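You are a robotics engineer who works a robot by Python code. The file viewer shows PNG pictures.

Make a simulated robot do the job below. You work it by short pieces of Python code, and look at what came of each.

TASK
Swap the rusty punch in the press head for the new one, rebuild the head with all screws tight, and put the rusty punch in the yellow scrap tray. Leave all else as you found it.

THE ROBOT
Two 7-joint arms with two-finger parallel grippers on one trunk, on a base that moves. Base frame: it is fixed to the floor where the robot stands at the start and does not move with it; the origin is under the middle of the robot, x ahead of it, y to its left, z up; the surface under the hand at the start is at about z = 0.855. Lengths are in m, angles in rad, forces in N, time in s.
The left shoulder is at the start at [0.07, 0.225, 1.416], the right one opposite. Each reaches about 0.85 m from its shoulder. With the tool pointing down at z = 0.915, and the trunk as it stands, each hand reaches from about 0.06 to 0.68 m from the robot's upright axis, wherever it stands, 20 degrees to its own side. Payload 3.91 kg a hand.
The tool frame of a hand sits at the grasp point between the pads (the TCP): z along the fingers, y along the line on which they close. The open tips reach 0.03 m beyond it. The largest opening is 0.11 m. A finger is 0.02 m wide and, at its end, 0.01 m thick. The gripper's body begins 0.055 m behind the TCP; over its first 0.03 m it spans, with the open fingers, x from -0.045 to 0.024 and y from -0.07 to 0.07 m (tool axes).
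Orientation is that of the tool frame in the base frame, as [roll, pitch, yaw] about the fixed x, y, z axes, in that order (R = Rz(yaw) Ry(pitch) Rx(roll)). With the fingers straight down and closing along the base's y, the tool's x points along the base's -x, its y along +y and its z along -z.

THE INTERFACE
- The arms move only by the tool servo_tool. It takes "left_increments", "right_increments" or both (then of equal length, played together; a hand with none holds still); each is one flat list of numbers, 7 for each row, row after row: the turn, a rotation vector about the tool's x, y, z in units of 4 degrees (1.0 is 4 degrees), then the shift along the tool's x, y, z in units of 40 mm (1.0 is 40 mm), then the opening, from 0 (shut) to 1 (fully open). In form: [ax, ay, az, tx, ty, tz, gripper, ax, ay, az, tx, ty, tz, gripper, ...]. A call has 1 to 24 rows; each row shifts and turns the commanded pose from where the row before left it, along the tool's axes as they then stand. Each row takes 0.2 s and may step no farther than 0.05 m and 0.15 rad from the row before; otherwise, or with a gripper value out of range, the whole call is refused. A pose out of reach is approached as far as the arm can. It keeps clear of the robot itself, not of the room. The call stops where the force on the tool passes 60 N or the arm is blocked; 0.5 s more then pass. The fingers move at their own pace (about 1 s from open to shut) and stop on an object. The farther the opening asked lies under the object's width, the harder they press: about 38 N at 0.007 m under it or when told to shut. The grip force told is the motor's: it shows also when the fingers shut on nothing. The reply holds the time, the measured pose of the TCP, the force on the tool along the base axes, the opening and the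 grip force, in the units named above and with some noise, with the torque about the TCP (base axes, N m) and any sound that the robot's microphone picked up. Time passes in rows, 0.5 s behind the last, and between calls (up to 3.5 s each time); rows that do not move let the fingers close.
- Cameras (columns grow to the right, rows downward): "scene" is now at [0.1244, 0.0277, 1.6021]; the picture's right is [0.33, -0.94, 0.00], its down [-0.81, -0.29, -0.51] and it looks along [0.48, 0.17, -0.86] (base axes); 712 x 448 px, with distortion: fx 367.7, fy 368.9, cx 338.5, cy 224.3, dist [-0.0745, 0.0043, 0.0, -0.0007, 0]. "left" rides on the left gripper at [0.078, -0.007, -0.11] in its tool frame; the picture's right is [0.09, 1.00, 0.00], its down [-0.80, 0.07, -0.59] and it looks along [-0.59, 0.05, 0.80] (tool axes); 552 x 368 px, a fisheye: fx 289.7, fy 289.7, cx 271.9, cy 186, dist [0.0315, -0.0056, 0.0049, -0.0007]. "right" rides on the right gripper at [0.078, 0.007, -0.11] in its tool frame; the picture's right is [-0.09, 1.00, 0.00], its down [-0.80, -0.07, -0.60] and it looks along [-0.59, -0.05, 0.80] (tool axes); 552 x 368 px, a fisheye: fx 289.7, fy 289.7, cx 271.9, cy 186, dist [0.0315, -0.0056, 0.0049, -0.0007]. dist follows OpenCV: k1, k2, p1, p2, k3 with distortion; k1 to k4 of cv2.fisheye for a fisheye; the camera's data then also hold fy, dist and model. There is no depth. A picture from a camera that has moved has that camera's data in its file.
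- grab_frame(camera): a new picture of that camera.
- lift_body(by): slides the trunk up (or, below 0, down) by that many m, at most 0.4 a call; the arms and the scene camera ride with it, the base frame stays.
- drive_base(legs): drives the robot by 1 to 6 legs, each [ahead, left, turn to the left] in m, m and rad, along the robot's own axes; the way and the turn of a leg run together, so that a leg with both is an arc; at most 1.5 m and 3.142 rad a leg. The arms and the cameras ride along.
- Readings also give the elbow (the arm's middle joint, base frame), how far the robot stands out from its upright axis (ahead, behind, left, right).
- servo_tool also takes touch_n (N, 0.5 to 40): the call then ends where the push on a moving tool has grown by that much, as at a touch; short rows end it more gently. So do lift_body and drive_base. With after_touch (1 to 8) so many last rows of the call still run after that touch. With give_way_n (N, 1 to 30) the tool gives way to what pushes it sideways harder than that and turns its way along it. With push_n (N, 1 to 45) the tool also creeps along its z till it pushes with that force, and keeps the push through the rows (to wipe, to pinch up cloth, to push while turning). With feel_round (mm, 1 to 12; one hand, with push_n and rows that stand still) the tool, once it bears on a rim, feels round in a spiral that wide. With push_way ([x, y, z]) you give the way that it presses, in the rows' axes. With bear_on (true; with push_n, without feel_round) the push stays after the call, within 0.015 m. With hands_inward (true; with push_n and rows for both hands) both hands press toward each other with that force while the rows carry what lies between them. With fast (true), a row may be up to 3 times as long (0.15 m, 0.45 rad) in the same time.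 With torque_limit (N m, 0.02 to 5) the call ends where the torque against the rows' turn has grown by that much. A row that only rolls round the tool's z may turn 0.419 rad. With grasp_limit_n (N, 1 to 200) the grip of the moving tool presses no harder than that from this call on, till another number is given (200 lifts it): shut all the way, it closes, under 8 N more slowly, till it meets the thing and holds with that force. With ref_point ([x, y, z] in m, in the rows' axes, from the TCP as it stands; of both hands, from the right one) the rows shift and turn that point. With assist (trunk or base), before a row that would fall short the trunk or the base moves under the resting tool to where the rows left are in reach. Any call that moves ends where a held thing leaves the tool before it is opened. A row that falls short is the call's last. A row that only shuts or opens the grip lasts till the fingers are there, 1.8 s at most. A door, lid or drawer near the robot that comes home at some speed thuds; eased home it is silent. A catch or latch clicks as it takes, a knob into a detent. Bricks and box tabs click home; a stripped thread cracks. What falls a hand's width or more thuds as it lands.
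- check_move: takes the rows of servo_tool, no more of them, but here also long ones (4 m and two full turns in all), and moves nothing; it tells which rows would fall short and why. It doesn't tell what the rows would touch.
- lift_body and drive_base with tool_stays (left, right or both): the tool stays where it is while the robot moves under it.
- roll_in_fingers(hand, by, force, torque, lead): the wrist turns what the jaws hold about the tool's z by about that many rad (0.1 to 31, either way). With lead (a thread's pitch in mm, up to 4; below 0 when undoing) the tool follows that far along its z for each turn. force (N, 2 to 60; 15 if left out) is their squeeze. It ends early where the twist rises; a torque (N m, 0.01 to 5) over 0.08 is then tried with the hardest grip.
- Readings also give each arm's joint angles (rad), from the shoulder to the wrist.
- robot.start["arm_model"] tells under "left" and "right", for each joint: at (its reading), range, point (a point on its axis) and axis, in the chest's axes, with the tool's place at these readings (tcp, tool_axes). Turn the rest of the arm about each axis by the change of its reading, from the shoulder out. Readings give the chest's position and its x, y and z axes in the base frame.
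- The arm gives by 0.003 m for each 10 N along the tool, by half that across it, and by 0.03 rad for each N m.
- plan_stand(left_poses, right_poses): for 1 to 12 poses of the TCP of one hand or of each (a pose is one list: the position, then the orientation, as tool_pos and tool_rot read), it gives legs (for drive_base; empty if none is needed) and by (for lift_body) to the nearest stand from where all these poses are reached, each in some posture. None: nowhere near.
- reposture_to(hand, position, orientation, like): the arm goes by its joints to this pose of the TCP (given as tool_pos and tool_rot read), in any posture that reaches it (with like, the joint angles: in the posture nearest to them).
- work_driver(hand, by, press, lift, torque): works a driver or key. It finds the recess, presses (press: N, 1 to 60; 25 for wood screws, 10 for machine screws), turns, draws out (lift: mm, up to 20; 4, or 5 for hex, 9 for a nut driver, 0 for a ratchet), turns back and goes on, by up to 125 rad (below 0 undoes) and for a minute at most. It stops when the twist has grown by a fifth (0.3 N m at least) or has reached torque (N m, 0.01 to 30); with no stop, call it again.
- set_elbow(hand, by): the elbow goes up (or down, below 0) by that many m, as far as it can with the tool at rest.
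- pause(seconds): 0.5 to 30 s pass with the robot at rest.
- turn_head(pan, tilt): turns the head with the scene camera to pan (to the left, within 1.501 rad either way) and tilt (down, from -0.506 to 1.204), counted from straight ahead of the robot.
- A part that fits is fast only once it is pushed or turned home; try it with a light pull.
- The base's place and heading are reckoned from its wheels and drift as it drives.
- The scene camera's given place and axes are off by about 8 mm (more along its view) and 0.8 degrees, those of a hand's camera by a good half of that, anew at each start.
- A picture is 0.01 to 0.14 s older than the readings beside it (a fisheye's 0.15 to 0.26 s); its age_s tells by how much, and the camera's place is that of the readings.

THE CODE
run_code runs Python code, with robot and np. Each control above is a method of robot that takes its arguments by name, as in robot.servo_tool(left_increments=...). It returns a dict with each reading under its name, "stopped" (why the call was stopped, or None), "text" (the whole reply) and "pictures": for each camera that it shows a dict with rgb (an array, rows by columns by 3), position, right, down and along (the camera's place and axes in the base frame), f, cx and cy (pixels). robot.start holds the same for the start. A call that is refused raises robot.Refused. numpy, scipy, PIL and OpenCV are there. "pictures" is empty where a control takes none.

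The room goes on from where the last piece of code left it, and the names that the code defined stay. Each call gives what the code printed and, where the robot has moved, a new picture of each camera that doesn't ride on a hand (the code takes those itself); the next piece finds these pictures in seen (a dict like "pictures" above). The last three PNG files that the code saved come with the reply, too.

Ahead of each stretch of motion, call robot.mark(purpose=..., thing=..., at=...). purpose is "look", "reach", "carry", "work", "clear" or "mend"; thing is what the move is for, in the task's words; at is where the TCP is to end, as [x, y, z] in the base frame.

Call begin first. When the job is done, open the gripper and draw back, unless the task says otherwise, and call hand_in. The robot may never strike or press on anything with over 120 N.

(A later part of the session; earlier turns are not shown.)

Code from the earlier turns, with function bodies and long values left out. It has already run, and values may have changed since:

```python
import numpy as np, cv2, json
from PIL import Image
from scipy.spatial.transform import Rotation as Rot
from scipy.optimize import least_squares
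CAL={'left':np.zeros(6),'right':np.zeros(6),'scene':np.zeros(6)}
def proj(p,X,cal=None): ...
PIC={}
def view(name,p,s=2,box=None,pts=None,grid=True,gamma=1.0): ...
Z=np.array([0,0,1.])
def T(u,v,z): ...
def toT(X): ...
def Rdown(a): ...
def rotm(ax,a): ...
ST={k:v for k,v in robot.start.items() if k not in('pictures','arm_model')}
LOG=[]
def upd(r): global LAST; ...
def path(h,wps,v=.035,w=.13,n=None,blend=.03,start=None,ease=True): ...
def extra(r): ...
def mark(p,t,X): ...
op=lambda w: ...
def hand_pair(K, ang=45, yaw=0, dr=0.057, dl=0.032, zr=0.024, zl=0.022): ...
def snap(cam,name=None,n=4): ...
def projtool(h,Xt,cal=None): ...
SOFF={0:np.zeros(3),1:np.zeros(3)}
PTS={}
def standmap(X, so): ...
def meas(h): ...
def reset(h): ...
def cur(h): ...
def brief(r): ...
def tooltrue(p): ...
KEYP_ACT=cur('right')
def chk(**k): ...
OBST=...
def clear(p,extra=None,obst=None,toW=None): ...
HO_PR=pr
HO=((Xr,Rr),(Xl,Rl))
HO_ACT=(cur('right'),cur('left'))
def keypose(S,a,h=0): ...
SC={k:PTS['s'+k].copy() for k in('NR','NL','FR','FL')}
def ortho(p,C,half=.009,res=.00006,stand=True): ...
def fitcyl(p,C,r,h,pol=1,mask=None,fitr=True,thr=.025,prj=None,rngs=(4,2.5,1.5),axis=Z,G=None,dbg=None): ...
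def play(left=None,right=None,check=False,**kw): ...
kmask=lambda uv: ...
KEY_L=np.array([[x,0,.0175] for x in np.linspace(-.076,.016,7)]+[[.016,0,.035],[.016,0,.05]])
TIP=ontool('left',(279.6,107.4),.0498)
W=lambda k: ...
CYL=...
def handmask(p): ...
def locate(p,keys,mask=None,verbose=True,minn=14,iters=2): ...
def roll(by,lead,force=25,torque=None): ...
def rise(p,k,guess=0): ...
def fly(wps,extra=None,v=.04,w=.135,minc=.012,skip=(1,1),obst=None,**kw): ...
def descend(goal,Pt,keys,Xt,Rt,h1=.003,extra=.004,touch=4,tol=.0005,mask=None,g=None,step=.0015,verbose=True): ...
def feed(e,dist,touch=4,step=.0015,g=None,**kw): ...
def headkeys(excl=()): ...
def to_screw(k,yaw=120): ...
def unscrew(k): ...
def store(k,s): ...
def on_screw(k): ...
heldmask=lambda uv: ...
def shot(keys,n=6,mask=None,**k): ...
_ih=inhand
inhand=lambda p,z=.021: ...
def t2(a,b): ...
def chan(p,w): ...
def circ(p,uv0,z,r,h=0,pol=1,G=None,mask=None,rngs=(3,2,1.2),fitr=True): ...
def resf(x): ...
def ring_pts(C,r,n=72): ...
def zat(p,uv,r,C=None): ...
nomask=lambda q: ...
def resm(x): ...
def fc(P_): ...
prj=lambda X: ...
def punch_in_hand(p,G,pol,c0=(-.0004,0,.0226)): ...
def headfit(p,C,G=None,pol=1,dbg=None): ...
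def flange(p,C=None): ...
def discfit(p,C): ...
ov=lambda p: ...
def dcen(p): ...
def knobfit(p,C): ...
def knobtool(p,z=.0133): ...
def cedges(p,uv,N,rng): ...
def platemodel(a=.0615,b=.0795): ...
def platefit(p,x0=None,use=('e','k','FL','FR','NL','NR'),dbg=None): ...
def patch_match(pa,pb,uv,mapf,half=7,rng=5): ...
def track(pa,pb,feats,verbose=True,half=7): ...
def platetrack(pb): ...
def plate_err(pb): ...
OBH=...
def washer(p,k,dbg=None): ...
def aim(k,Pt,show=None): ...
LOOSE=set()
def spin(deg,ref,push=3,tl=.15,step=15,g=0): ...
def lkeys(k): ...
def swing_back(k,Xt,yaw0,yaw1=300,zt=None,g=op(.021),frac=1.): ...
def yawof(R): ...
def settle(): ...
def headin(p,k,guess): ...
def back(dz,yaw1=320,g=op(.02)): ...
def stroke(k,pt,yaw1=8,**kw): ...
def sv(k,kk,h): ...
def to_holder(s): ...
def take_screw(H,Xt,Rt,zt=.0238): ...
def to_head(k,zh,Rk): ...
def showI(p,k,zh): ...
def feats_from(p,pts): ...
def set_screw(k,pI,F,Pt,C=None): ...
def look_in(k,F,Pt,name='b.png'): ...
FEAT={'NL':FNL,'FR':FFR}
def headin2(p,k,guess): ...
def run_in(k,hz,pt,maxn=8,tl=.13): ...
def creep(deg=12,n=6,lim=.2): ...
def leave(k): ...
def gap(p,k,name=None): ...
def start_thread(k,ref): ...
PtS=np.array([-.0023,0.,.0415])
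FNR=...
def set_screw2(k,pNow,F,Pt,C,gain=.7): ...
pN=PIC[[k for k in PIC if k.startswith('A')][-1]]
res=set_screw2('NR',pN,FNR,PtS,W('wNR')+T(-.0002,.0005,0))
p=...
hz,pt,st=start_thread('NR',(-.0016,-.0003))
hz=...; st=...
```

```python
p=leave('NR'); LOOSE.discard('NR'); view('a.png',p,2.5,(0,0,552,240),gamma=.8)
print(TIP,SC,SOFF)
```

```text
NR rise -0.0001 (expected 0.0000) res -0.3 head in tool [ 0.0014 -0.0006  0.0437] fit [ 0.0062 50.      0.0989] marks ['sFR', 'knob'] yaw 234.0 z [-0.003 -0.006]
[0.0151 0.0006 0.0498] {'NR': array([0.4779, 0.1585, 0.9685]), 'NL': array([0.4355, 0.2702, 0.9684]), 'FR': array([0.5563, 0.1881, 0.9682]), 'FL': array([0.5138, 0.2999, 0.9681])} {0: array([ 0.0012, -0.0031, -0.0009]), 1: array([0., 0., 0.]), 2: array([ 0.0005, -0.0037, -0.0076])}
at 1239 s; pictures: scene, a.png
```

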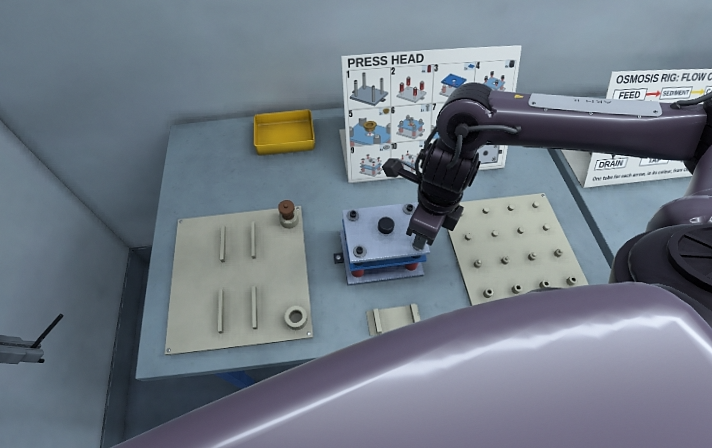

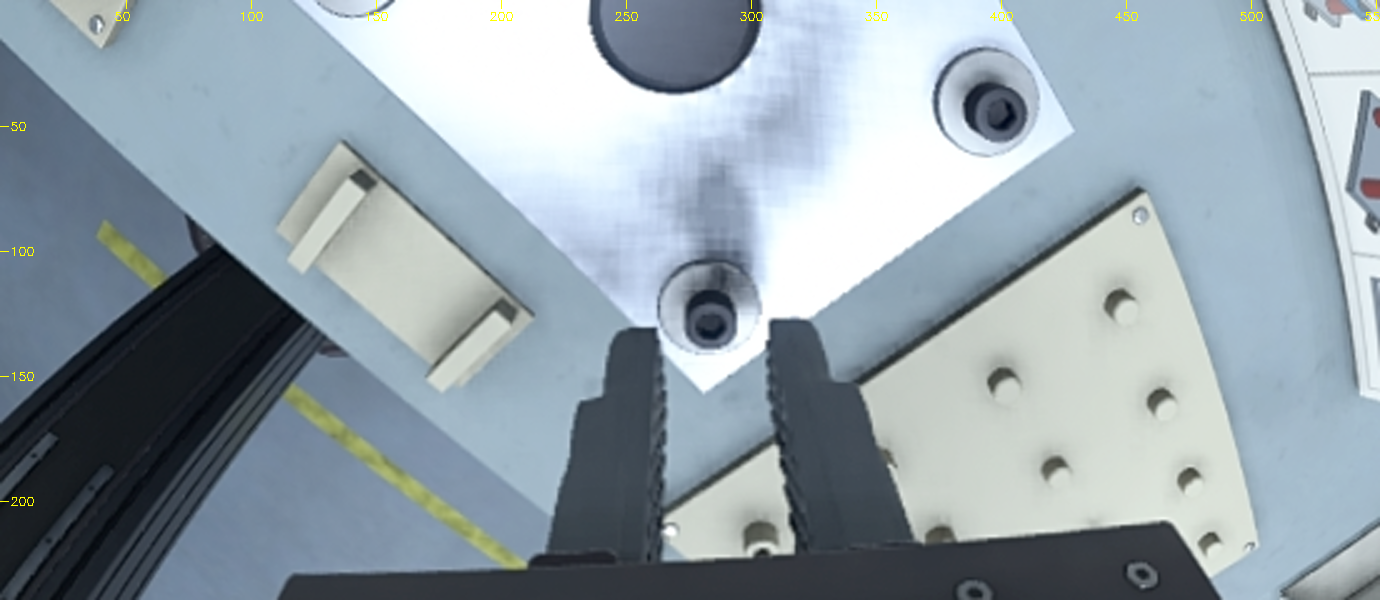

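```python
last=None
for r in LOG:
    if r['time_s']>100: break
    if 'left_tool_pos' not in r: continue
    o='%.1f'%r['time_s']
    for h in('left','right'):
        Rm=Rot.from_euler('xyz',r[h+'_tool_rot']).as_matrix(); o+=' | %s %s y%.0f z%s op%.4f'%(h[0],toT(r[h+'_tool_pos']).round(3),yawof(Rm),toT(Rm[:,2]).round(2),r[h+'_opening'])
    o+=' Ml %.2f'%r['left_wrist_torque'][2]
    print(o, r.get('robot x, y, heading'),(r['stopped'] or '')[:14])
```

```text
2.3 | l [0.63  0.401 1.069] y340 z[-0. -0. -1.] op0.1101 | r [0.48  0.021 1.073] y340 z[-0. -0. -1.] op0.1101 Ml 0.03 [-0.0048, 0.179, 0.0] 
4.4 | l [0.621 0.406 1.074] y340 z[ 0.01 -0.   -1.  ] op0.1101 | r [0.454 0.035 0.99 ] y51 z[ 0.19 -0.08 -0.98] op0.1101 Ml 0.00 [-0.0018, 0.1814, 0.002] stopped (right
8.2 | l [0.631 0.4   1.07 ] y340 z[-0. -0. -1.] op0.1101 | r [0.383 0.048 0.984] y89 z[-0.02  0.02 -1.  ] op0.0404 Ml 0.02 [0.0022, 0.1827, -0.001] 
10.1 | l [0.631 0.4   1.07 ] y340 z[-0. -0. -1.] op0.1101 | r [0.375 0.06  0.889] y90 z[-0. -0. -1.] op0.0285 Ml 0.00 [0.0022, 0.1827, -0.001] 
11.3 | l [0.631 0.4   1.07 ] y340 z[-0. -0. -1.] op0.1101 | r [0.376 0.061 0.892] y90 z[-0. -0. -1.] op0.0057 Ml 0.01 [0.0022, 0.1827, -0.001] 
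17.6 | l [0.414 0.075 1.088] y340 z[-0.25 -0.7  -0.67] op0.0249 | r [0.416 0.    1.058] y340 z[ 0.23  0.63 -0.74] op0.0057 Ml 0.01 [0.0022, 0.1827, -0.001] 
20.4 | l [0.401 0.036 1.055] y340 z[-0.26 -0.7  -0.67] op0.0187 | r [ 0.416 -0.     1.058] y340 z[ 0.23  0.63 -0.74] op0.0057 Ml -0.01 [0.0022, 0.1827, -0.001] 
21.5 | l [0.4   0.038 1.055] y340 z[-0.26 -0.7  -0.67] op0.0048 | r [ 0.416 -0.     1.058] y340 z[ 0.23  0.63 -0.74] op0.0057 Ml -0.01 [0.0022, 0.1827, -0.001] 
24.3 | l [0.4   0.038 1.055] y340 z[-0.26 -0.7  -0.67] op0.0048 | r [ 0.404 -0.034  1.092] y340 z[ 0.23  0.63 -0.74] op0.0258 Ml 0.04 [0.0022, 0.1827, -0.001] 
28.9 | l [ 0.486 -0.044  1.057] y242 z[-0.  0. -1.] op0.0048 | r [ 0.397 -0.143  1.091] y344 z[ 0.24  0.66 -0.71] op0.0295 Ml 0.03 [0.0022, 0.1827, -0.001] 
30.3 | l [ 0.487 -0.044  1.021] y242 z[-0.  0. -1.] op0.0048 | r [ 0.397 -0.143  1.091] y344 z[ 0.24  0.66 -0.71] op0.0295 Ml 0.03 [0.0022, 0.1827, -0.001] 
32.6 | l [ 0.486 -0.046  1.016] y242 z[ 0.    0.01 -1.  ] op0.0047 | r [ 0.397 -0.143  1.091] y344 z[ 0.24  0.66 -0.71] op0.0295 Ml -0.04 [0.0022, 0.1827, -0.001] stopped in row
33.7 | l [ 0.491 -0.047  1.017] y250 z[ 0.  0. -1.] op0.0048 | r [ 0.397 -0.144  1.091] y344 z[ 0.24  0.67 -0.71] op0.0295 Ml -0.13 [0.0022, 0.1827, -0.001] 
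34.7 | l [ 0.496 -0.049  1.016] y256 z[-0.  0. -1.] op0.0048 | r [ 0.397 -0.143  1.091] y344 z[ 0.24  0.67 -0.71] op0.0295 Ml -0.17 [0.0022, 0.1827, -0.001] 
35.6 | l [ 0.498 -0.049  1.017] y262 z[-0. -0. -1.] op0.0048 | r [ 0.397 -0.143  1.091] y344 z[ 0.24  0.67 -0.71] op0.0295 Ml -0.11 [0.0021, 0.1827, -0.001] 
36.4 | l [ 0.503 -0.05   1.016] y268 z[-0. -0. -1.] op0.0048 | r [ 0.397 -0.143  1.091] y344 z[ 0.24  0.67 -0.71] op0.0295 Ml -0.13 [0.0022, 0.1827, -0.001] 
37.4 | l [ 0.505 -0.049  1.017] y274 z[ 0.  0. -1.] op0.0048 | r [ 0.396 -0.143  1.091] y344 z[ 0.24  0.67 -0.71] op0.0295 Ml -0.07 [0.0021, 0.1827, -0.001] 
39.0 | l [ 0.507 -0.05   1.055] y274 z[ 0. -0. -1.] op0.0048 | r [ 0.399 -0.144  1.09 ] y344 z[ 0.24  0.67 -0.71] op0.0295 Ml 0.01 [0.0022, 0.1827, -0.001] 
40.9 | l [0.566 0.076 1.058] y241 z[-0.  0. -1.] op0.0048 | r [ 0.397 -0.143  1.091] y344 z[ 0.24  0.67 -0.7 ] op0.0295 Ml -0.01 [0.0022, 0.1827, -0.001] 
42.2 | l [0.569 0.076 1.027] y241 z[ 0. -0. -1.] op0.0048 | r [ 0.397 -0.143  1.091] y344 z[ 0.24  0.67 -0.7 ] op0.0295 Ml -0.03 [0.0022, 0.1827, -0.001] 
43.3 | l [0.568 0.076 1.025] y241 z[-0.   -0.01 -1.  ] op0.0048 | r [ 0.397 -0.143  1.091] y344 z[ 0.24  0.67 -0.7 ] op0.0295 Ml -0.01 [0.0021, 0.1827, -0.001] stopped in row
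46.2 | l [0.576 0.092 1.012] y241 z[-0. -0. -1.] op0.0096 | r [ 0.397 -0.144  1.09 ] y344 z[ 0.24  0.67 -0.7 ] op0.0295 Ml 0.03 [0.0022, 0.1827, -0.001] 
48.2 | l [0.578 0.091 1.012] y241 z[ 0.  0. -1.] op0.0047 | r [ 0.396 -0.145  1.09 ] y344 z[ 0.24  0.67 -0.7 ] op0.0295 Ml -0.03 [0.0022, 0.1827, -0.001] 
50.8 | l [0.58  0.09  1.013] y250 z[-0. -0. -1.] op0.0047 | r [ 0.396 -0.145  1.09 ] y344 z[ 0.24  0.67 -0.7 ] op0.0295 Ml -0.08 [0.0022, 0.1827, -0.001] 
52.3 | l [0.583 0.089 1.013] y262 z[ 0. -0. -1.] op0.0047 | r [ 0.397 -0.145  1.09 ] y344 z[ 0.24  0.67 -0.7 ] op0.0295 Ml -0.14 [0.0022, 0.1827, -0.001] 
53.8 | l [0.586 0.089 1.014] y274 z[-0.  0. -1.] op0.0047 | r [ 0.396 -0.144  1.09 ] y344 z[ 0.24  0.67 -0.71] op0.0295 Ml -0.06 [0.0021, 0.1827, -0.001] 
55.7 | l [0.586 0.09  1.021] y271 z[-0. -0. -1.] op0.0047 | r [ 0.397 -0.144  1.09 ] y344 z[ 0.24  0.67 -0.71] op0.0295 Ml -0.01 [0.0021, 0.1827, -0.001] 
57.6 | l [0.495 0.092 1.049] y241 z[ 0.01  0.   -1.  ] op0.0047 | r [ 0.397 -0.144  1.09 ] y344 z[ 0.24  0.67 -0.71] op0.0295 Ml 0.00 [0.0022, 0.1827, -0.001] 
58.9 | l [0.49  0.092 1.02 ] y241 z[ 0.01  0.   -1.  ] op0.0047 | r [ 0.397 -0.144  1.09 ] y344 z[ 0.24  0.67 -0.71] op0.0295 Ml 0.01 [0.0022, 0.1827, -0.001] 
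60.4 | l [0.492 0.091 1.018] y241 z[ 0.01  0.   -1.  ] op0.0047 | r [ 0.397 -0.144  1.09 ] y344 z[ 0.24  0.67 -0.71] op0.0295 Ml 0.00 [0.0022, 0.1827, -0.001] stopped in row
62.6 | l [0.493 0.091 1.013] y241 z[ 0.01 -0.   -1.  ] op0.0047 | r [ 0.396 -0.145  1.09 ] y344 z[ 0.24  0.67 -0.71] op0.0295 Ml 0.01 [0.0022, 0.1827, -0.001] 
65.7 | l [0.491 0.093 1.011] y227 z[ 0. -0. -1.] op0.0047 | r [ 0.397 -0.144  1.09 ] y344 z[ 0.24  0.67 -0.71] op0.0295 Ml 0.14 [0.0022, 0.1827, -0.001] 
66.9 | l [0.493 0.091 1.013] y240 z[ 0.01 -0.   -1.  ] op0.0047 | r [ 0.397 -0.144  1.09 ] y344 z[ 0.24  0.67 -0.71] op0.0295 Ml -0.17 [0.0022, 0.1827, -0.001] 
67.9 | l [0.496 0.09  1.014] y250 z[ 0.01  0.   -1.  ] op0.0047 | r [ 0.397 -0.144  1.09 ] y344 z[ 0.24  0.67 -0.71] op0.0295 Ml -0.18 [0.0022, 0.1827, -0.001] 
69.0 | l [0.498 0.088 1.014] y263 z[ 0.01 -0.   -1.  ] op0.0047 | r [ 0.397 -0.144  1.09 ] y344 z[ 0.24  0.67 -0.71] op0.0295 Ml -0.20 [0.0022, 0.1827, -0.001] 
70.1 | l [0.502 0.09  1.013] y277 z[ 0.01 -0.   -1.  ] op0.0047 | r [ 0.397 -0.145  1.09 ] y344 z[ 0.24  0.67 -0.71] op0.0295 Ml -0.14 [0.0022, 0.1827, -0.001] 
72.8 | l [0.501 0.09  1.02 ] y273 z[ 0.01  0.   -1.  ] op0.0047 | r [ 0.396 -0.144  1.09 ] y344 z[ 0.24  0.67 -0.71] op0.0295 Ml -0.03 [0.0021, 0.1827, -0.001] 
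75.3 | l [ 0.58  -0.027  1.045] y241 z[ 0.01  0.01 -1.  ] op0.0047 | r [ 0.397 -0.144  1.09 ] y344 z[ 0.24  0.67 -0.71] op0.0295 Ml 0.02 [0.0022, 0.1827, -0.001] 
76.6 | l [ 0.576 -0.027  1.019] y241 z[ 0.01  0.   -1.  ] op0.0047 | r [ 0.396 -0.145  1.09 ] y344 z[ 0.24  0.67 -0.71] op0.0295 Ml -0.04 [0.0022, 0.1827, -0.001] 
78.2 | l [ 0.577 -0.027  1.018] y241 z[ 0.01  0.01 -1.  ] op0.0047 | r [ 0.397 -0.144  1.09 ] y344 z[ 0.24  0.67 -0.71] op0.0295 Ml 0.00 [0.0022, 0.1827, -0.001] stopped in row
80.5 | l [ 0.577 -0.028  1.018] y241 z[ 0.  0. -1.] op0.0047 | r [ 0.396 -0.144  1.09 ] y344 z[ 0.24  0.66 -0.71] op0.0295 Ml -0.02 [0.0022, 0.1827, -0.001] 
81.2 | l [ 0.578 -0.027  1.018] y241 z[ 0.  0. -1.] op0.0047 | r [ 0.397 -0.144  1.09 ] y344 z[ 0.24  0.67 -0.71] op0.0295 Ml -0.05 [0.0022, 0.1827, -0.001] 
83.1 | l [ 0.58  -0.028  1.014] y241 z[ 0.  0. -1.] op0.0047 | r [ 0.397 -0.144  1.09 ] y344 z[ 0.24  0.67 -0.71] op0.0295 Ml 0.00 [0.0022, 0.1827, -0.001] stopped in row
85.0 | l [ 0.591 -0.03   1.014] y281 z[ 0.01  0.   -1.  ] op0.0047 | r [ 0.397 -0.144  1.09 ] y344 z[ 0.24  0.67 -0.71] op0.0295 Ml -0.08 [0.0022, 0.1827, -0.001] 
87.1 | l [ 0.589 -0.031  1.022] y277 z[ 0.  0. -1.] op0.0047 | r [ 0.397 -0.144  1.09 ] y344 z[ 0.24  0.67 -0.71] op0.0295 Ml 0.02 [0.0022, 0.1827, -0.001] 
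90.3 | l [0.566 0.375 1.078] y271 z[-0.12 -0.32 -0.94] op0.0047 | r [ 0.399 -0.142  1.09 ] y344 z[ 0.24  0.67 -0.71] op0.0295 Ml 0.04 [0.0022, 0.1827, -0.001] 
92.3 | l [0.338 0.637 1.079] y309 z[ 0.1  -0.33 -0.94] op0.0047 | r [0.518 0.125 1.091] y21 z[-0.22  0.67 -0.71] op0.0295 Ml 0.00 [0.0054, 0.1788, 0.65] 
93.8 | l [0.34  0.637 1.08 ] y308 z[ 0.1  -0.33 -0.94] op0.0047 | r [0.52  0.124 1.09 ] y21 z[-0.21  0.67 -0.71] op0.0295 Ml -0.02 [0.0054, 0.1788, 0.65] 
97.9 | l [0.34  0.638 1.08 ] y308 z[ 0.1  -0.33 -0.94] op0.0047 | r [0.502 0.101 1.021] y110 z[-0. -0. -1.] op0.0247 Ml -0.02 [0.0054, 0.1788, 0.65] 
99.2 | l [0.34  0.638 1.08 ] y308 z[ 0.1  -0.33 -0.94] op0.0047 | r [0.502 0.102 0.992] y110 z[-0. -0. -1.] op0.0217 Ml 0.02 [0.0054, 0.1788, 0.65]
at 1239 s; pictures: none, as the robot has not moved
```

```python
p=snap('right','LNR2',24); locate(p,['sFR','sNR','knob'],verbose=False)
def svw(n,kk,sz=300):
    p=PIC[n]; C=W('s'+kk); uv=proj(p,C)[0]
    if not(8<uv[0]<544 and 6<uv[1]<230): return np.zeros((sz,sz,3),np.uint8)
    f=fitcyl(p,C,.0064,.008,mask=handmask(p),rngs=(5,3,1.5)); im=ortho(p,f[0] if f else C,.0075,stand=False).astype(float)
    n_=im.shape[0]; yy,xx=np.mgrid[:n_,:n_]; m=np.hypot(xx-n_/2,yy-n_/2)<n_*.36; g=im.mean(2); lo,hi=np.percentile(g[m],[1,99]); im=np.clip((g-lo)/(hi-lo)*220+15,0,255).astype(np.uint8)
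    im=cv2.cvtColor(cv2.resize(im,(sz,sz)),cv2.COLOR_GRAY2RGB); cv2.putText(im,n+' '+kk,(3,14),0,.5,(255,0,0),1); return im
rows=[[svw(n,'FR') for n in('LFR','LFL','INR','LNR2','INL')],[svw(n,'NL') for n in('LNL','IFL','LFL','INR','LNR2')],[svw(n,'FL') for n in('LFL','INR','LNR2')]+[svw('LNR2','NR'),svw('LNR','NR')]]
Image.fromarray(np.vstack([np.hstack(r) for r in rows])).save('a.png')
```

```text
at 1239 s; pictures: a.png
```

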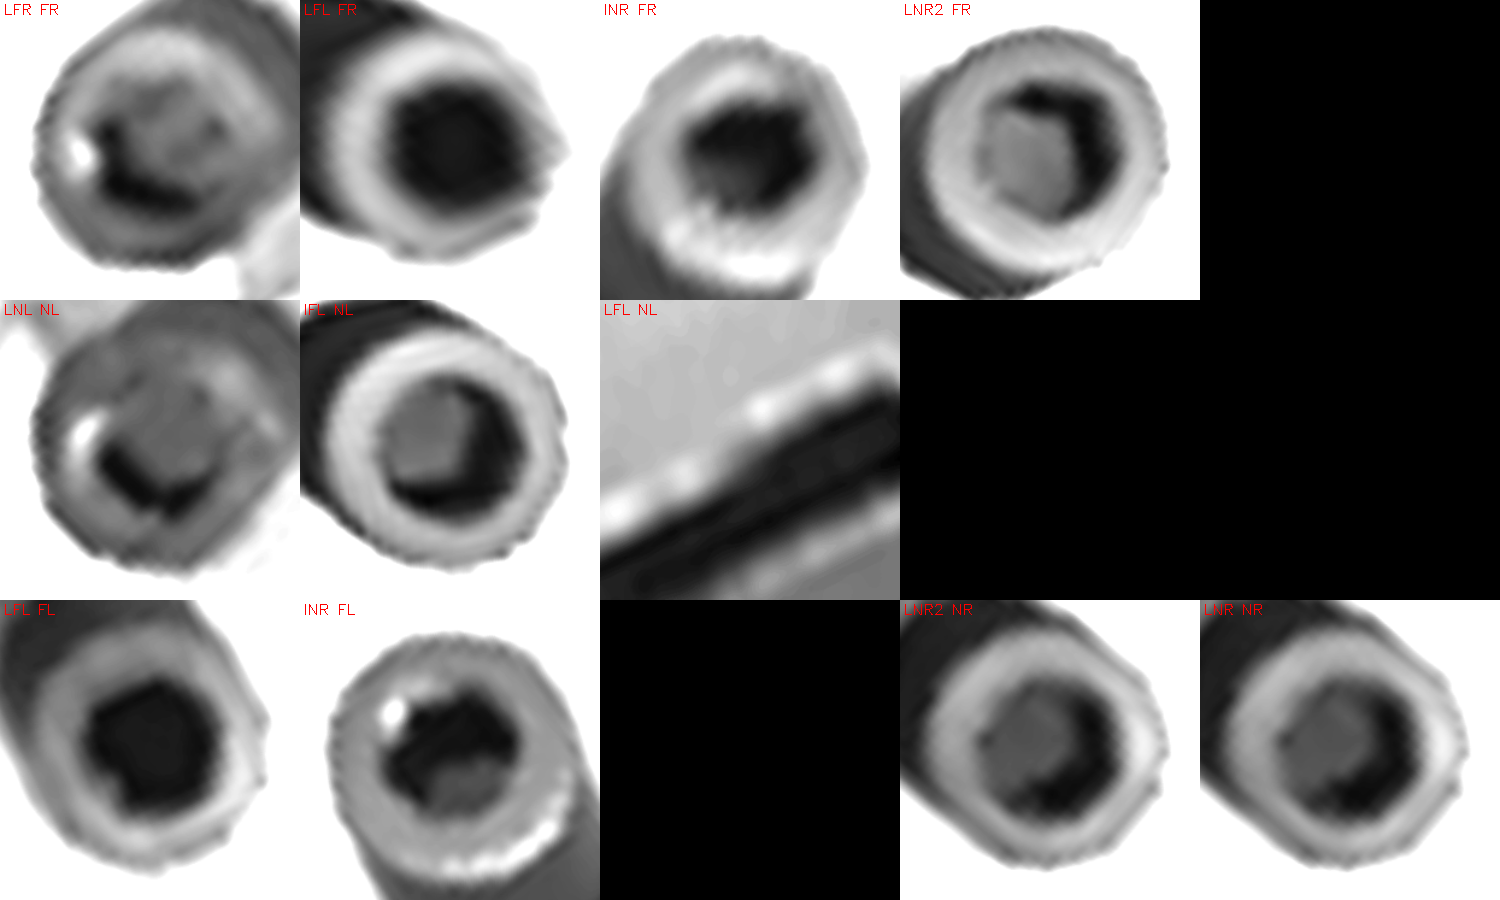

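```python
SOCK={'FR':7,'NL':-13,'FL':-13,'NR':-3}
b1=np.array([.0022,.1827,0]); b2=np.array([.0054,.1788,0]); R12=rotm([0,0,1],.651)
to2=lambda X,R:(b2+R12@(X-b1),R12@R)
print(HO,HO_ACT if 'HO_ACT' in globals() else '',HO_PR,KEYP_ACT)
(Xr,Rr),(Xl,Rl)=hand_pair(np.array([.33,.16,1.04]),ang=42,dr=.060,dl=.015,zr=.0245,zl=.0175)
print(toT(Xr),toT(Xl))
XP=T(.397,-.143,1.091)
X,R=cur('right')
def seq(*wps): return path('right',list(wps),v=.04,w=.135)
Xp2,Rp2=to2(XP,Rr); Xh2,Rh2=to2(Xr,Rr); Xk2,Rk2=to2(KEYP_ACT if not isinstance(KEYP_ACT,tuple) else KEYP_ACT[0],Rdown(90.7))
g=op(.025)
w1=[(X+.04*Z,Rdown(200),g),(X*.5+Xp2*.5+.03*Z,Rdown(110),g),(Xp2,Rp2,g)]
print(chk(right=seq(*w1)))
print(chk(right=seq(*w1,(Xh2,Rh2,g))))
print(chk(right=seq(*w1,(Xh2,Rh2,g),(Xk2+.1*Z,Rk2,g),(Xk2,Rk2,g))))
print(ST['right_joint angles'],ST['right_elbow'])
for r in LOG:
    if 17<r['time_s']<18 or 28<r['time_s']<29 or 11<r['time_s']<12 or 93<r['time_s']<98: print(r['time_s'],r['right_joint angles'],r['right_elbow'],r['left_joint angles'],r['left_elbow'],r['chest position'])
```

```text
((array([0.39  , 0.1436, 1.0582]), array([[-1.    ,  0.    ,  0.    ],
       [ 0.    ,  0.7431,  0.6691],
       [ 0.    ,  0.6691, -0.7431]])), (array([0.363 , 0.1763, 1.0547]), array([[-1.    ,  0.    , -0.    ],
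       [ 0.    ,  0.6691, -0.7431],
       [ 0.    , -0.7431, -0.6691]]))) ((array([0.3901, 0.1433, 1.0582]), array([[-1.    , -0.0004, -0.0001],
       [-0.0003,  0.7425,  0.6698],
       [-0.0002,  0.6698, -0.7425]])), (array([0.3635, 0.1734, 1.055 ]), array([[-1.    ,  0.0002, -0.0009],
       [ 0.0008,  0.6699, -0.7424],
       [ 0.0005, -0.7424, -0.6699]]))) [(array([0.3321, 0.1846, 0.9001]), array([[ 0.3514, -0.9362, -0.0001],
       [-0.9362, -0.3514, -0.0011],
       [ 0.001 ,  0.0005, -1.    ]]), np.float64(0.0)), (array([0.3322, 0.1841, 0.921 ]), array([[ 0.3514, -0.9362, -0.0001],
       [-0.9362, -0.3514, -0.0011],
       [ 0.001 ,  0.0005, -1.    ]]), np.float64(0.0)), (array([0.3331, 0.1793, 0.935 ]), array([[ 0.2788, -0.9602,  0.0168],
       [-0.9581, -0.2769,  0.0729],
       [-0.0653, -0.0365, -0.9972]]), np.float64(0.0)), (array([0.3342, 0.173 , 0.9439]), array([[ 0.1912, -0.9805,  0.0445],
       [-0.9704, -0.182 ,  0.1591],
       [-0.1479, -0.0736, -0.9863]]), np.float64(0.0)), (array([0.3353, 0.1666, 0.9528]), array([[ 0.1046, -0.9913,  0.0796],
       [-0.967 , -0.0827,  0.241 ],
       [-0.2323, -0.1022, -0.9673]]), np.float64(0.0)), (array([0.3364, 0.1603, 0.9616]), array([[ 0.0205, -0.9923,  0.1217],
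       [-0.9481,  0.0194,  0.3173],
       [-0.3172, -0.1219, -0.9405]]), np.float64(0.0)), (array([0.3376, 0.1541, 0.9705]), array([[-0.0597, -0.9836,  0.1701],
       [-0.9141,  0.1224,  0.3866],
       [-0.4011, -0.1324, -0.9064]]), np.float64(0.0)), (array([0.3394, 0.149 , 0.9788]), array([[-0.1347, -0.9653,  0.2239],
       [-0.8654,  0.2246,  0.4479],
       [-0.4826, -0.1334, -0.8656]]), np.float64(0.0)), (array([0.3419, 0.1452, 0.9868]), array([[-0.2032, -0.9376,  0.2821],
       [-0.8029,  0.3245,  0.5   ],
       [-0.5604, -0.1249, -0.8187]]), np.float64(0.0)), (array([0.3449, 0.1425, 0.9942]), array([[-0.3117, -0.9118,  0.2675],
       [-0.7565,  0.4085,  0.5108],
       [-0.575 , -0.0432, -0.817 ]]), np.float64(0.0)), (array([0.3486, 0.1411, 1.0012]), array([[-0.4269, -0.8734,  0.2343],
       [-0.707 ,  0.4839,  0.5157],
       [-0.5638,  0.0545, -0.8241]]), np.float64(0.0)), (array([0.353 , 0.1409, 1.0077]), array([[-0.536 , -0.8199,  0.2011],
       [-0.6486,  0.5525,  0.5236],
       [-0.5404,  0.1502, -0.8279]]), np.float64(0.0)), (array([0.3576, 0.1413, 1.014 ]), array([[-0.637 , -0.7522,  0.1686],
       [-0.5822,  0.6128,  0.5344],
       [-0.5052,  0.2423, -0.8283]]), np.float64(0.0)), (array([0.3622, 0.1416, 1.0203]), array([[-0.7284, -0.6713,  0.1372],
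       [-0.5089,  0.664 ,  0.5478],
       [-0.4588,  0.3292, -0.8253]]), np.float64(0.0)), (array([0.3669, 0.1419, 1.0266]), array([[-0.8084, -0.5788,  0.1074],
       [-0.43  ,  0.7053,  0.5637],
       [-0.402 ,  0.4095, -0.819 ]]), np.float64(0.0)), (array([0.3715, 0.1423, 1.033 ]), array([[-0.8758, -0.476 ,  0.0799],
       [-0.3469,  0.7357,  0.5817],
       [-0.3357,  0.4817, -0.8095]]), np.float64(0.0)), (array([0.3761, 0.1426, 1.0393]), array([[-0.9294, -0.3649,  0.055 ],
       [-0.2608,  0.755 ,  0.6016],
       [-0.261 ,  0.5448, -0.7969]]), np.float64(0.0)), (array([0.3807, 0.1429, 1.0456]), array([[-0.9684, -0.2471,  0.0331],
       [-0.1733,  0.7627,  0.6231],
       [-0.1792,  0.5977, -0.7815]]), np.float64(0.0)), (array([0.3854, 0.1433, 1.0519]), array([[-0.9921, -0.1248,  0.0147],
       [-0.0859,  0.7587,  0.6457],
       [-0.0917,  0.6393, -0.7634]]), np.float64(0.0)), (array([0.3888, 0.1435, 1.0566]), array([[-0.9995, -0.0313,  0.0033],
       [-0.0213,  0.7481,  0.6632],
       [-0.0232,  0.6628, -0.7484]]), np.float64(0.0)), (array([0.39  , 0.1436, 1.0582]), array([[-1.    , -0.    , -0.    ],
       [-0.    ,  0.7431,  0.6691],
       [-0.    ,  0.6691, -0.7431]]), np.float64(0.0))] (array([0.3321, 0.1846, 0.8926]), array([[ 0.3514, -0.9362, -0.0001],
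       [-0.9362, -0.3514, -0.0011],
       [ 0.001 ,  0.0005, -1.    ]]))
[0.4156 0.0016 1.0582] [0.3834 0.0446 1.0517]
(True, 'check 31 rows: every row is in reach')
(True, 'check 35 rows: every row is in reach')
(True, 'check 53 rows: every row is in reach')
[1.04, 1.26, -1.47, 1.995, -1.262, -0.307, -1.532] [0.4399, -0.1195, 1.3679]
11.3 [-0.072, 0.075, -0.651, 1.644, -0.384, -1.538, -0.89] [0.0678, -0.0524, 1.1157] [1.14, 1.215, -1.274, 1.592, -1.463, -0.148, 1.918] [0.1845, 0.6841, 1.3705] [0.005, 0.1844, 1.4169]
17.6 [0.312, 0.583, -0.504, 1.908, -1.388, -0.297, 2.169] [0.1648, -0.2021, 1.1794] [0.949, 1.014, -1.401, 2.121, -0.719, 0.037, 2.456] [0.2158, 0.6522, 1.316] [0.0056, 0.1828, 1.415]
28.9 [0.478, 1.082, -0.63, 1.855, -1.211, 0.246, 1.991] [0.152, -0.3008, 1.2886] [1.574, -0.021, -1.902, 1.304, -1.25, 0.087, 1.199] [0.3713, 0.38, 1.41] [0.0071, 0.1801, 1.4161]
93.8 [0.476, 1.079, -0.63, 1.845, -1.215, 0.246, 1.983] [0.4151, -0.1077, 1.2915] [1.623, 1.435, -1.915, 1.813, -1.155, 0.26, 0.731] [-0.2094, 0.6754, 1.4164] [0.005, 0.1861, 1.4184]
97.9 [1.321, 0.88, -1.724, 1.93, -1.297, -0.271, 0.976] [0.4815, -0.0097, 1.3642] [1.625, 1.436, -1.915, 1.815, -1.157, 0.26, 0.731] [-0.2096, 0.6746, 1.4137] [0.0034, 0.1863, 1.418]
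at 1239 s; pictures: scene
```

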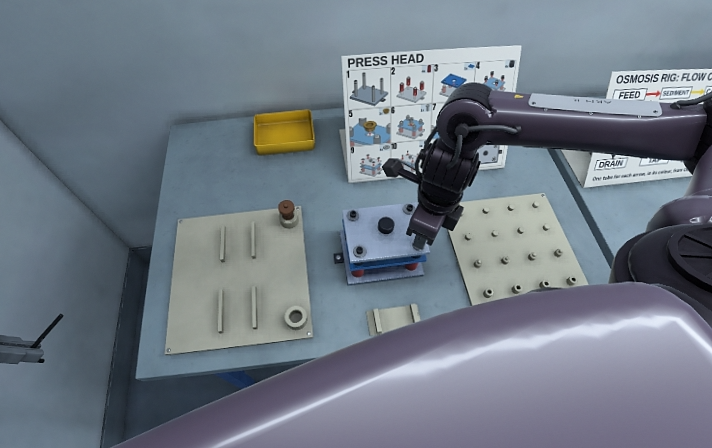

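```python
mark('clear','screw',Xp2)
pth=seq(*w1); print(clear(pth[1:],None,OBH))
r=play(right=pth,quiet=True); print(brief(r),extra(r))
if not r['stopped']:
    C0={h:cur(h) for h in('left','right')}
    mark('reach','screw',T(.566,.375,1.078))
    r=upd(robot.drive_base(legs=[[0,0,-.651]])); print(r['stopped'],r['robot x, y, heading'])
    r=upd(robot.turn_head(pan=.34,tilt=1.033))
    reset('left'); reset('right'); STAND=3; SOFF[3]=np.zeros(3); print(brief(r),r['robot x, y, heading'])
    s=snap('scene','S90',6); view('a.png',s,2,pts=proj(s,np.array([PTS[k] for k in('sNL','sNR','sFL','sFR','knob','ring','mLNR','mLFL','mRNL','mRFL')])))
    p=snap('left','L90',8); view('b.png',p,2); p=snap('right','R90b',8); view('c.png',p,2)
```

```text
{'head': (0.023, 0), 'knob': (0.046, 0)}
t=1245.8 stopped=None
 l T[0.3395 0.6359 1.0787] err[-0.4 -1.7 -0.3]/[-0.1 -0.   0. ] yaw -51.5 z[ 0.101 -0.327 -0.94 ] F[ 0.9 -0.  -1.1] M[ 0.02 -0.02  0.01] op 0.0047 gf 38
 r T[0.5213 0.1166 1.0904] err[ 0.2 -0.6 -0.3]/[0.  0.1 0.2] yaw 17.7 z[-0.206  0.638 -0.742] F[-1.1 -0.3 -0.2] M[ 0.02 -0.02 -0.01] op 0.0244 gf 0 {"right joints allow a turn about the tool's z of": [0.698, -5.236]}
None [0.0041, 0.1844, 0.01]
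t=1249.6 stopped=None
 l T[0.5644 0.378  1.0789] err[0. 0. 0.]/[0. 0. 0.] yaw -88.4 z[-0.116 -0.322 -0.94 ] F[-0.4 -0.3 -0.2] M[0.02 0.02 0.  ] op 0.0047 gf 37
 r T[ 0.3962 -0.1461  1.0921] err[0. 0. 0.]/[0. 0. 0.] yaw -19.0 z[ 0.217  0.633 -0.743] F[-0.8 -0.2  0. ] M[ 0.02 -0.02 -0.02] op 0.0244 gf 0 [0.0042, 0.1843, 0.01]
at 1250 s; pictures: scene, a.png, b.png, c.png
```

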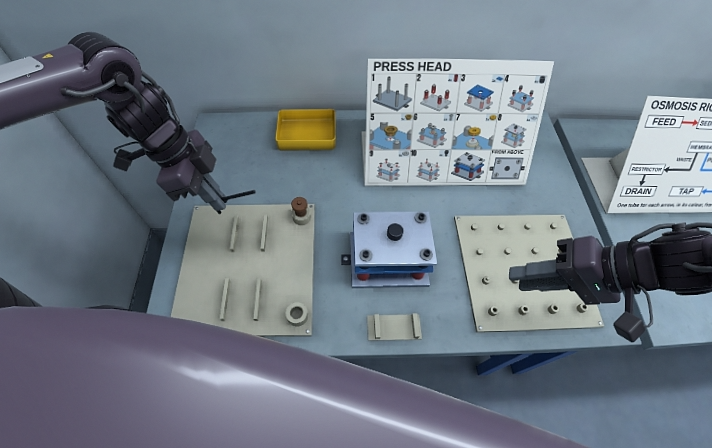

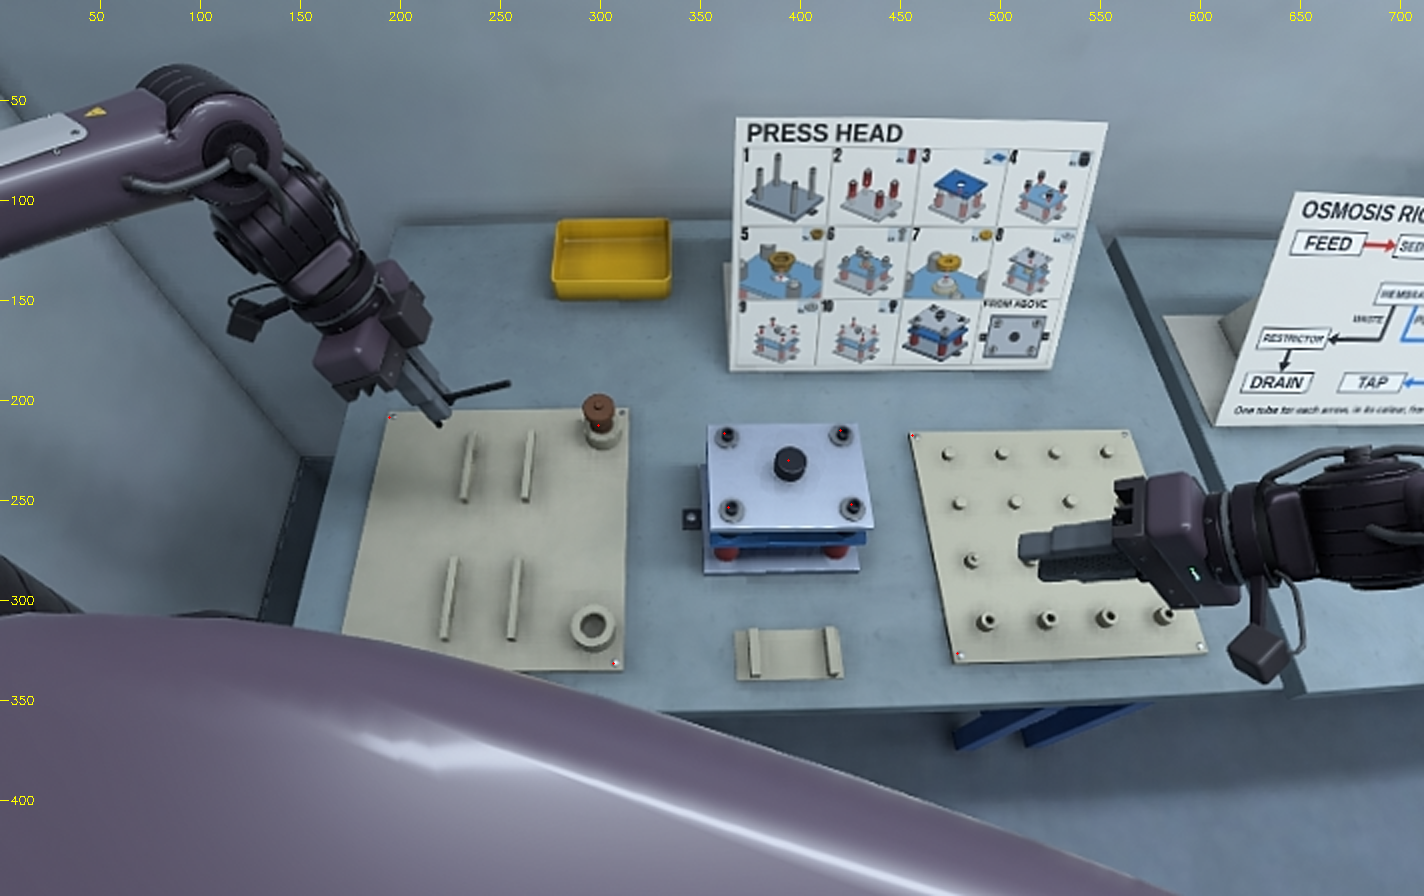

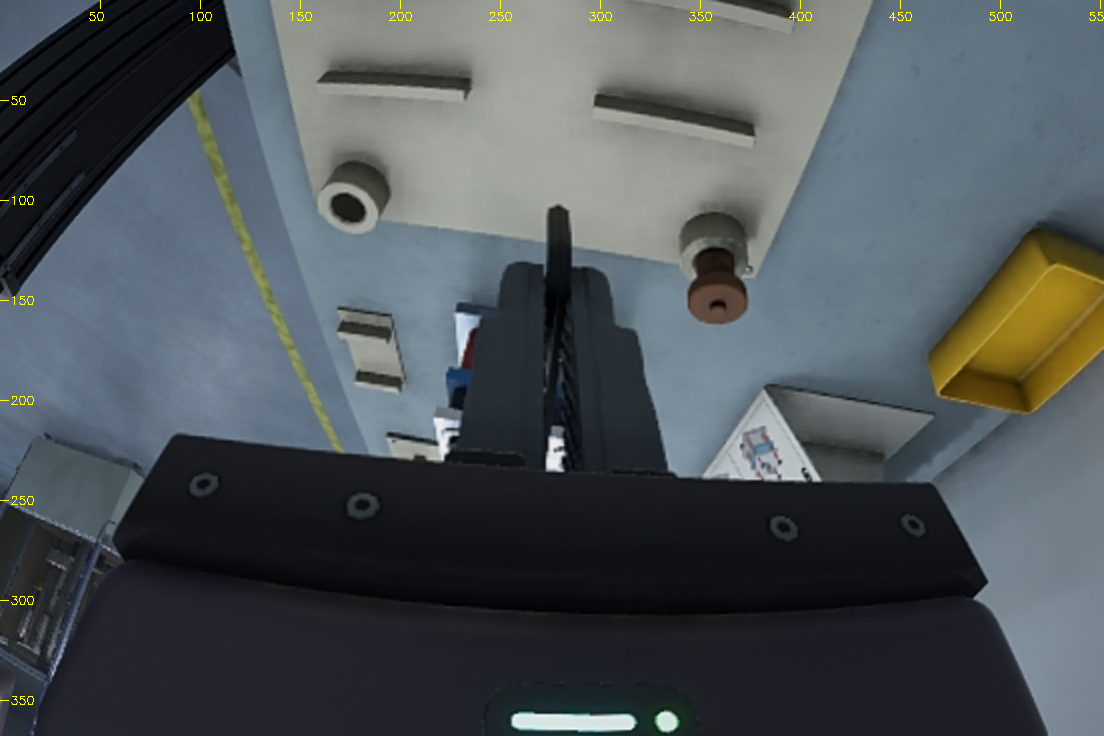

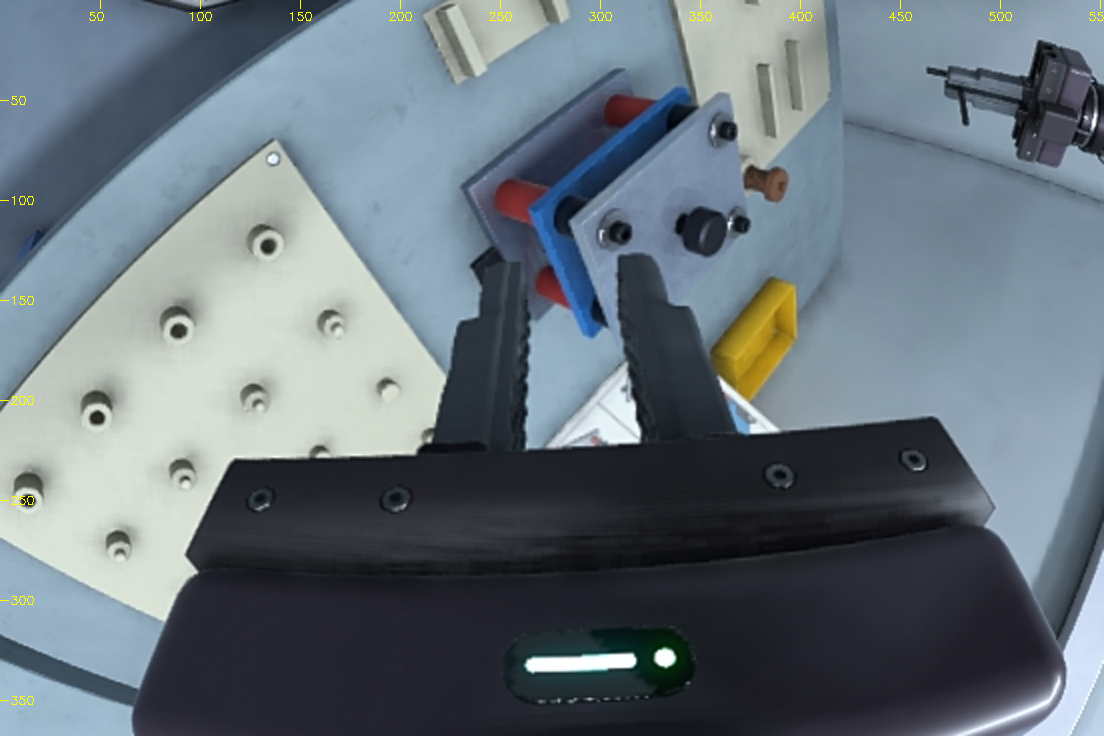

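```python
OUT=set(); FULL=set()
pR=PIC['R90b']; ob=[]
for k in ('s1','s2','s3','s4','sNR','sNL','sFL','knob'):
    r_,h_,pol=CYL[k]; f=fitcyl(pR,PTS[k],r_,h_,pol=pol,mask=handmask(pR),rngs=(5,3,1.5))
    if f and f[3]<.25 and abs(f[1]-r_)<.001: ob.append((k,proj(pR,f[0])[0])); print(k,(toT(f[0]-PTS[k])*1e3).round(1),np.round(f[1:],4))
o=least_squares(lambda x:np.r_[np.concatenate([(proj(pR,standmap(PTS[k],x[:3]),CAL['right']+x[3:])[0]-uv)/.25 for k,uv in ob]),x[3:]/.001,x[:3]/.01],np.zeros(9),x_scale=.001,loss='soft_l1')
print(o.x[:3],o.fun.round(1)); SOFF[3]=o.x[:3]
SC1={k:v.copy() for k,v in SC.items()} if 'SC1' not in globals() else SC1
SC={k:standmap(PTS['s'+k],SOFF[3])[0]*np.array([1,1,0])+SC1[k][2]*Z for k in SC1}
print({k:toT(v).round(4) for k,v in SC.items()})
print(ST['left_joint angles'])
```

```text
s1 [-2.3 -1.4  0. ] [ 0.0043 48.      0.1078]
s2 [-2.9 -1.2  0. ] [ 0.0043 48.      0.1383]
s3 [-3.4 -0.7  0. ] [ 0.0042 48.      0.1032]
sNR [-1.6 -2.3  0. ] [ 0.0058 48.      0.1718]
sNL [-0.4 -2.2  0. ] [ 0.0058 43.      0.0812]
sFL [-2.2 -4.5  0. ] [ 0.006  50.      0.1253]
knob [-1.6 -2.3  0. ] [ 0.0155 42.      0.1279]
[ 0.     -0.0021 -0.0069] [ 0.2 -0.6  0.3 -0.2 -0.2  0.9  0.  -0.3 -0.7 -0.7  2.1  0.3 -0.6  1.1 -0.1  0.1 -0.1  0.4  0.2 -0.3  0.  -0.2 -0.7]
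{'NR': array([ 0.5022, -0.0164,  0.9685]), 'NL': array([0.5014, 0.1032, 0.9684]), 'FR': array([ 0.5858, -0.0157,  0.9682]), 'FL': array([0.5849, 0.1038, 0.9681])}
[1.482, 1.433, -1.775, 1.803, -1.162, 0.246, 0.721]
at 1250 s; pictures: none, as the robot has not moved
```

```python
def screw_in_tool(p,k,mask=None,dbg=None):
    f=fitcyl(p,SC[k],.0064,.008,mask=mask or kmask,dbg=dbg,rngs=(5,3,1.5)); X,R=tooltrue(p)
    return R.T@(f[0]-X),f
def lsock(p,kk,sz=300):
    C=SC[kk]; uv=proj(p,C)[0]
    if not(8<uv[0]<544 and 6<uv[1]<215): return np.zeros((sz,sz,3),np.uint8)
    f=fitcyl(p,C,.0064,.008,mask=kmask,rngs=(5,3,1.5)); im=ortho(p,f[0] if f else C,.0075,stand=False).astype(float)
    n_=im.shape[0]; yy,xx=np.mgrid[:n_,:n_]; m=np.hypot(xx-n_/2,yy-n_/2)<n_*.36; g=im.mean(2); lo,hi=np.percentile(g[m],[1,99]); im=np.clip((g-lo)/(hi-lo)*220+15,0,255).astype(np.uint8)
    im=cv2.cvtColor(cv2.resize(im,(sz,sz)),cv2.COLOR_GRAY2RGB); cv2.putText(im,kk,(3,14),0,.5,(255,0,0),1); return im
OBK={'head':((0.477,0.611),(-0.04,0.131),(0.85,0.969)),'knob':OBST['knob'],'board':OBST['board'],'rusty':((.63,.67),(.224,.266),(.85,.927))}
def lhover(k,a,h=.025,via=None):
    Xg,Rg=keypose(SC[k],a,h); mark('reach','screw',Xg)
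    p=path('left',(via or [])+[(Xg+.012*Z,Rg,0),(Xg,Rg,0)],v=.03,w=.12,blend=.012)
    c=clear(p[1:],KEY_L,OBK); ok,t=chk(left=p)
    if not ok or any(x[0]<.006 for x in c.values()): print(t,c); return None
    r=play(left=p+[p[-1]],quiet=True); nm='L%d'%len(PIC); P_=snap('left',nm,16)
    t,f=screw_in_tool(P_,k); print(nm,k,'clear',c,'offset',t-TIP,'fit',toT(f[0]),f[1:],'z cam/read/cmd',tooltrue(P_)[0][2].round(4),meas('left')[0][2],cur('left')[0][2].round(4))
    view('a.png',P_,2.5,(0,0,552,240),gamma=.8); Image.fromarray(np.hstack([lsock(P_,j) for j in('NL','NR','FL','FR')])).save('b.png')
    return P_,f
P_,f=lhover('NL',241+SOCK['NL'])
print(projtool('left',TIP))
view('c.png',P_,12,(250,70,310,135),gamma=.6,pts=np.vstack([projtool('left',ring_pts(TIP,.003,12)),proj(P_,ring_pts(f[0],.0064,24))]))
```

```text
L227 NL clear {'head': (0.024, 11), 'knob': (0.049, 11)} offset [0.0002 0.0004 0.0244] fit [0.5008 0.1012 0.9684] (np.float64(0.0062384993831172755), 37, 0.073903970503328) z cam/read/cmd 1.0425 1.0428 1.043
[[279.7663 107.4196]]
at 1253 s; pictures: scene, a.png, b.png, c.png
```

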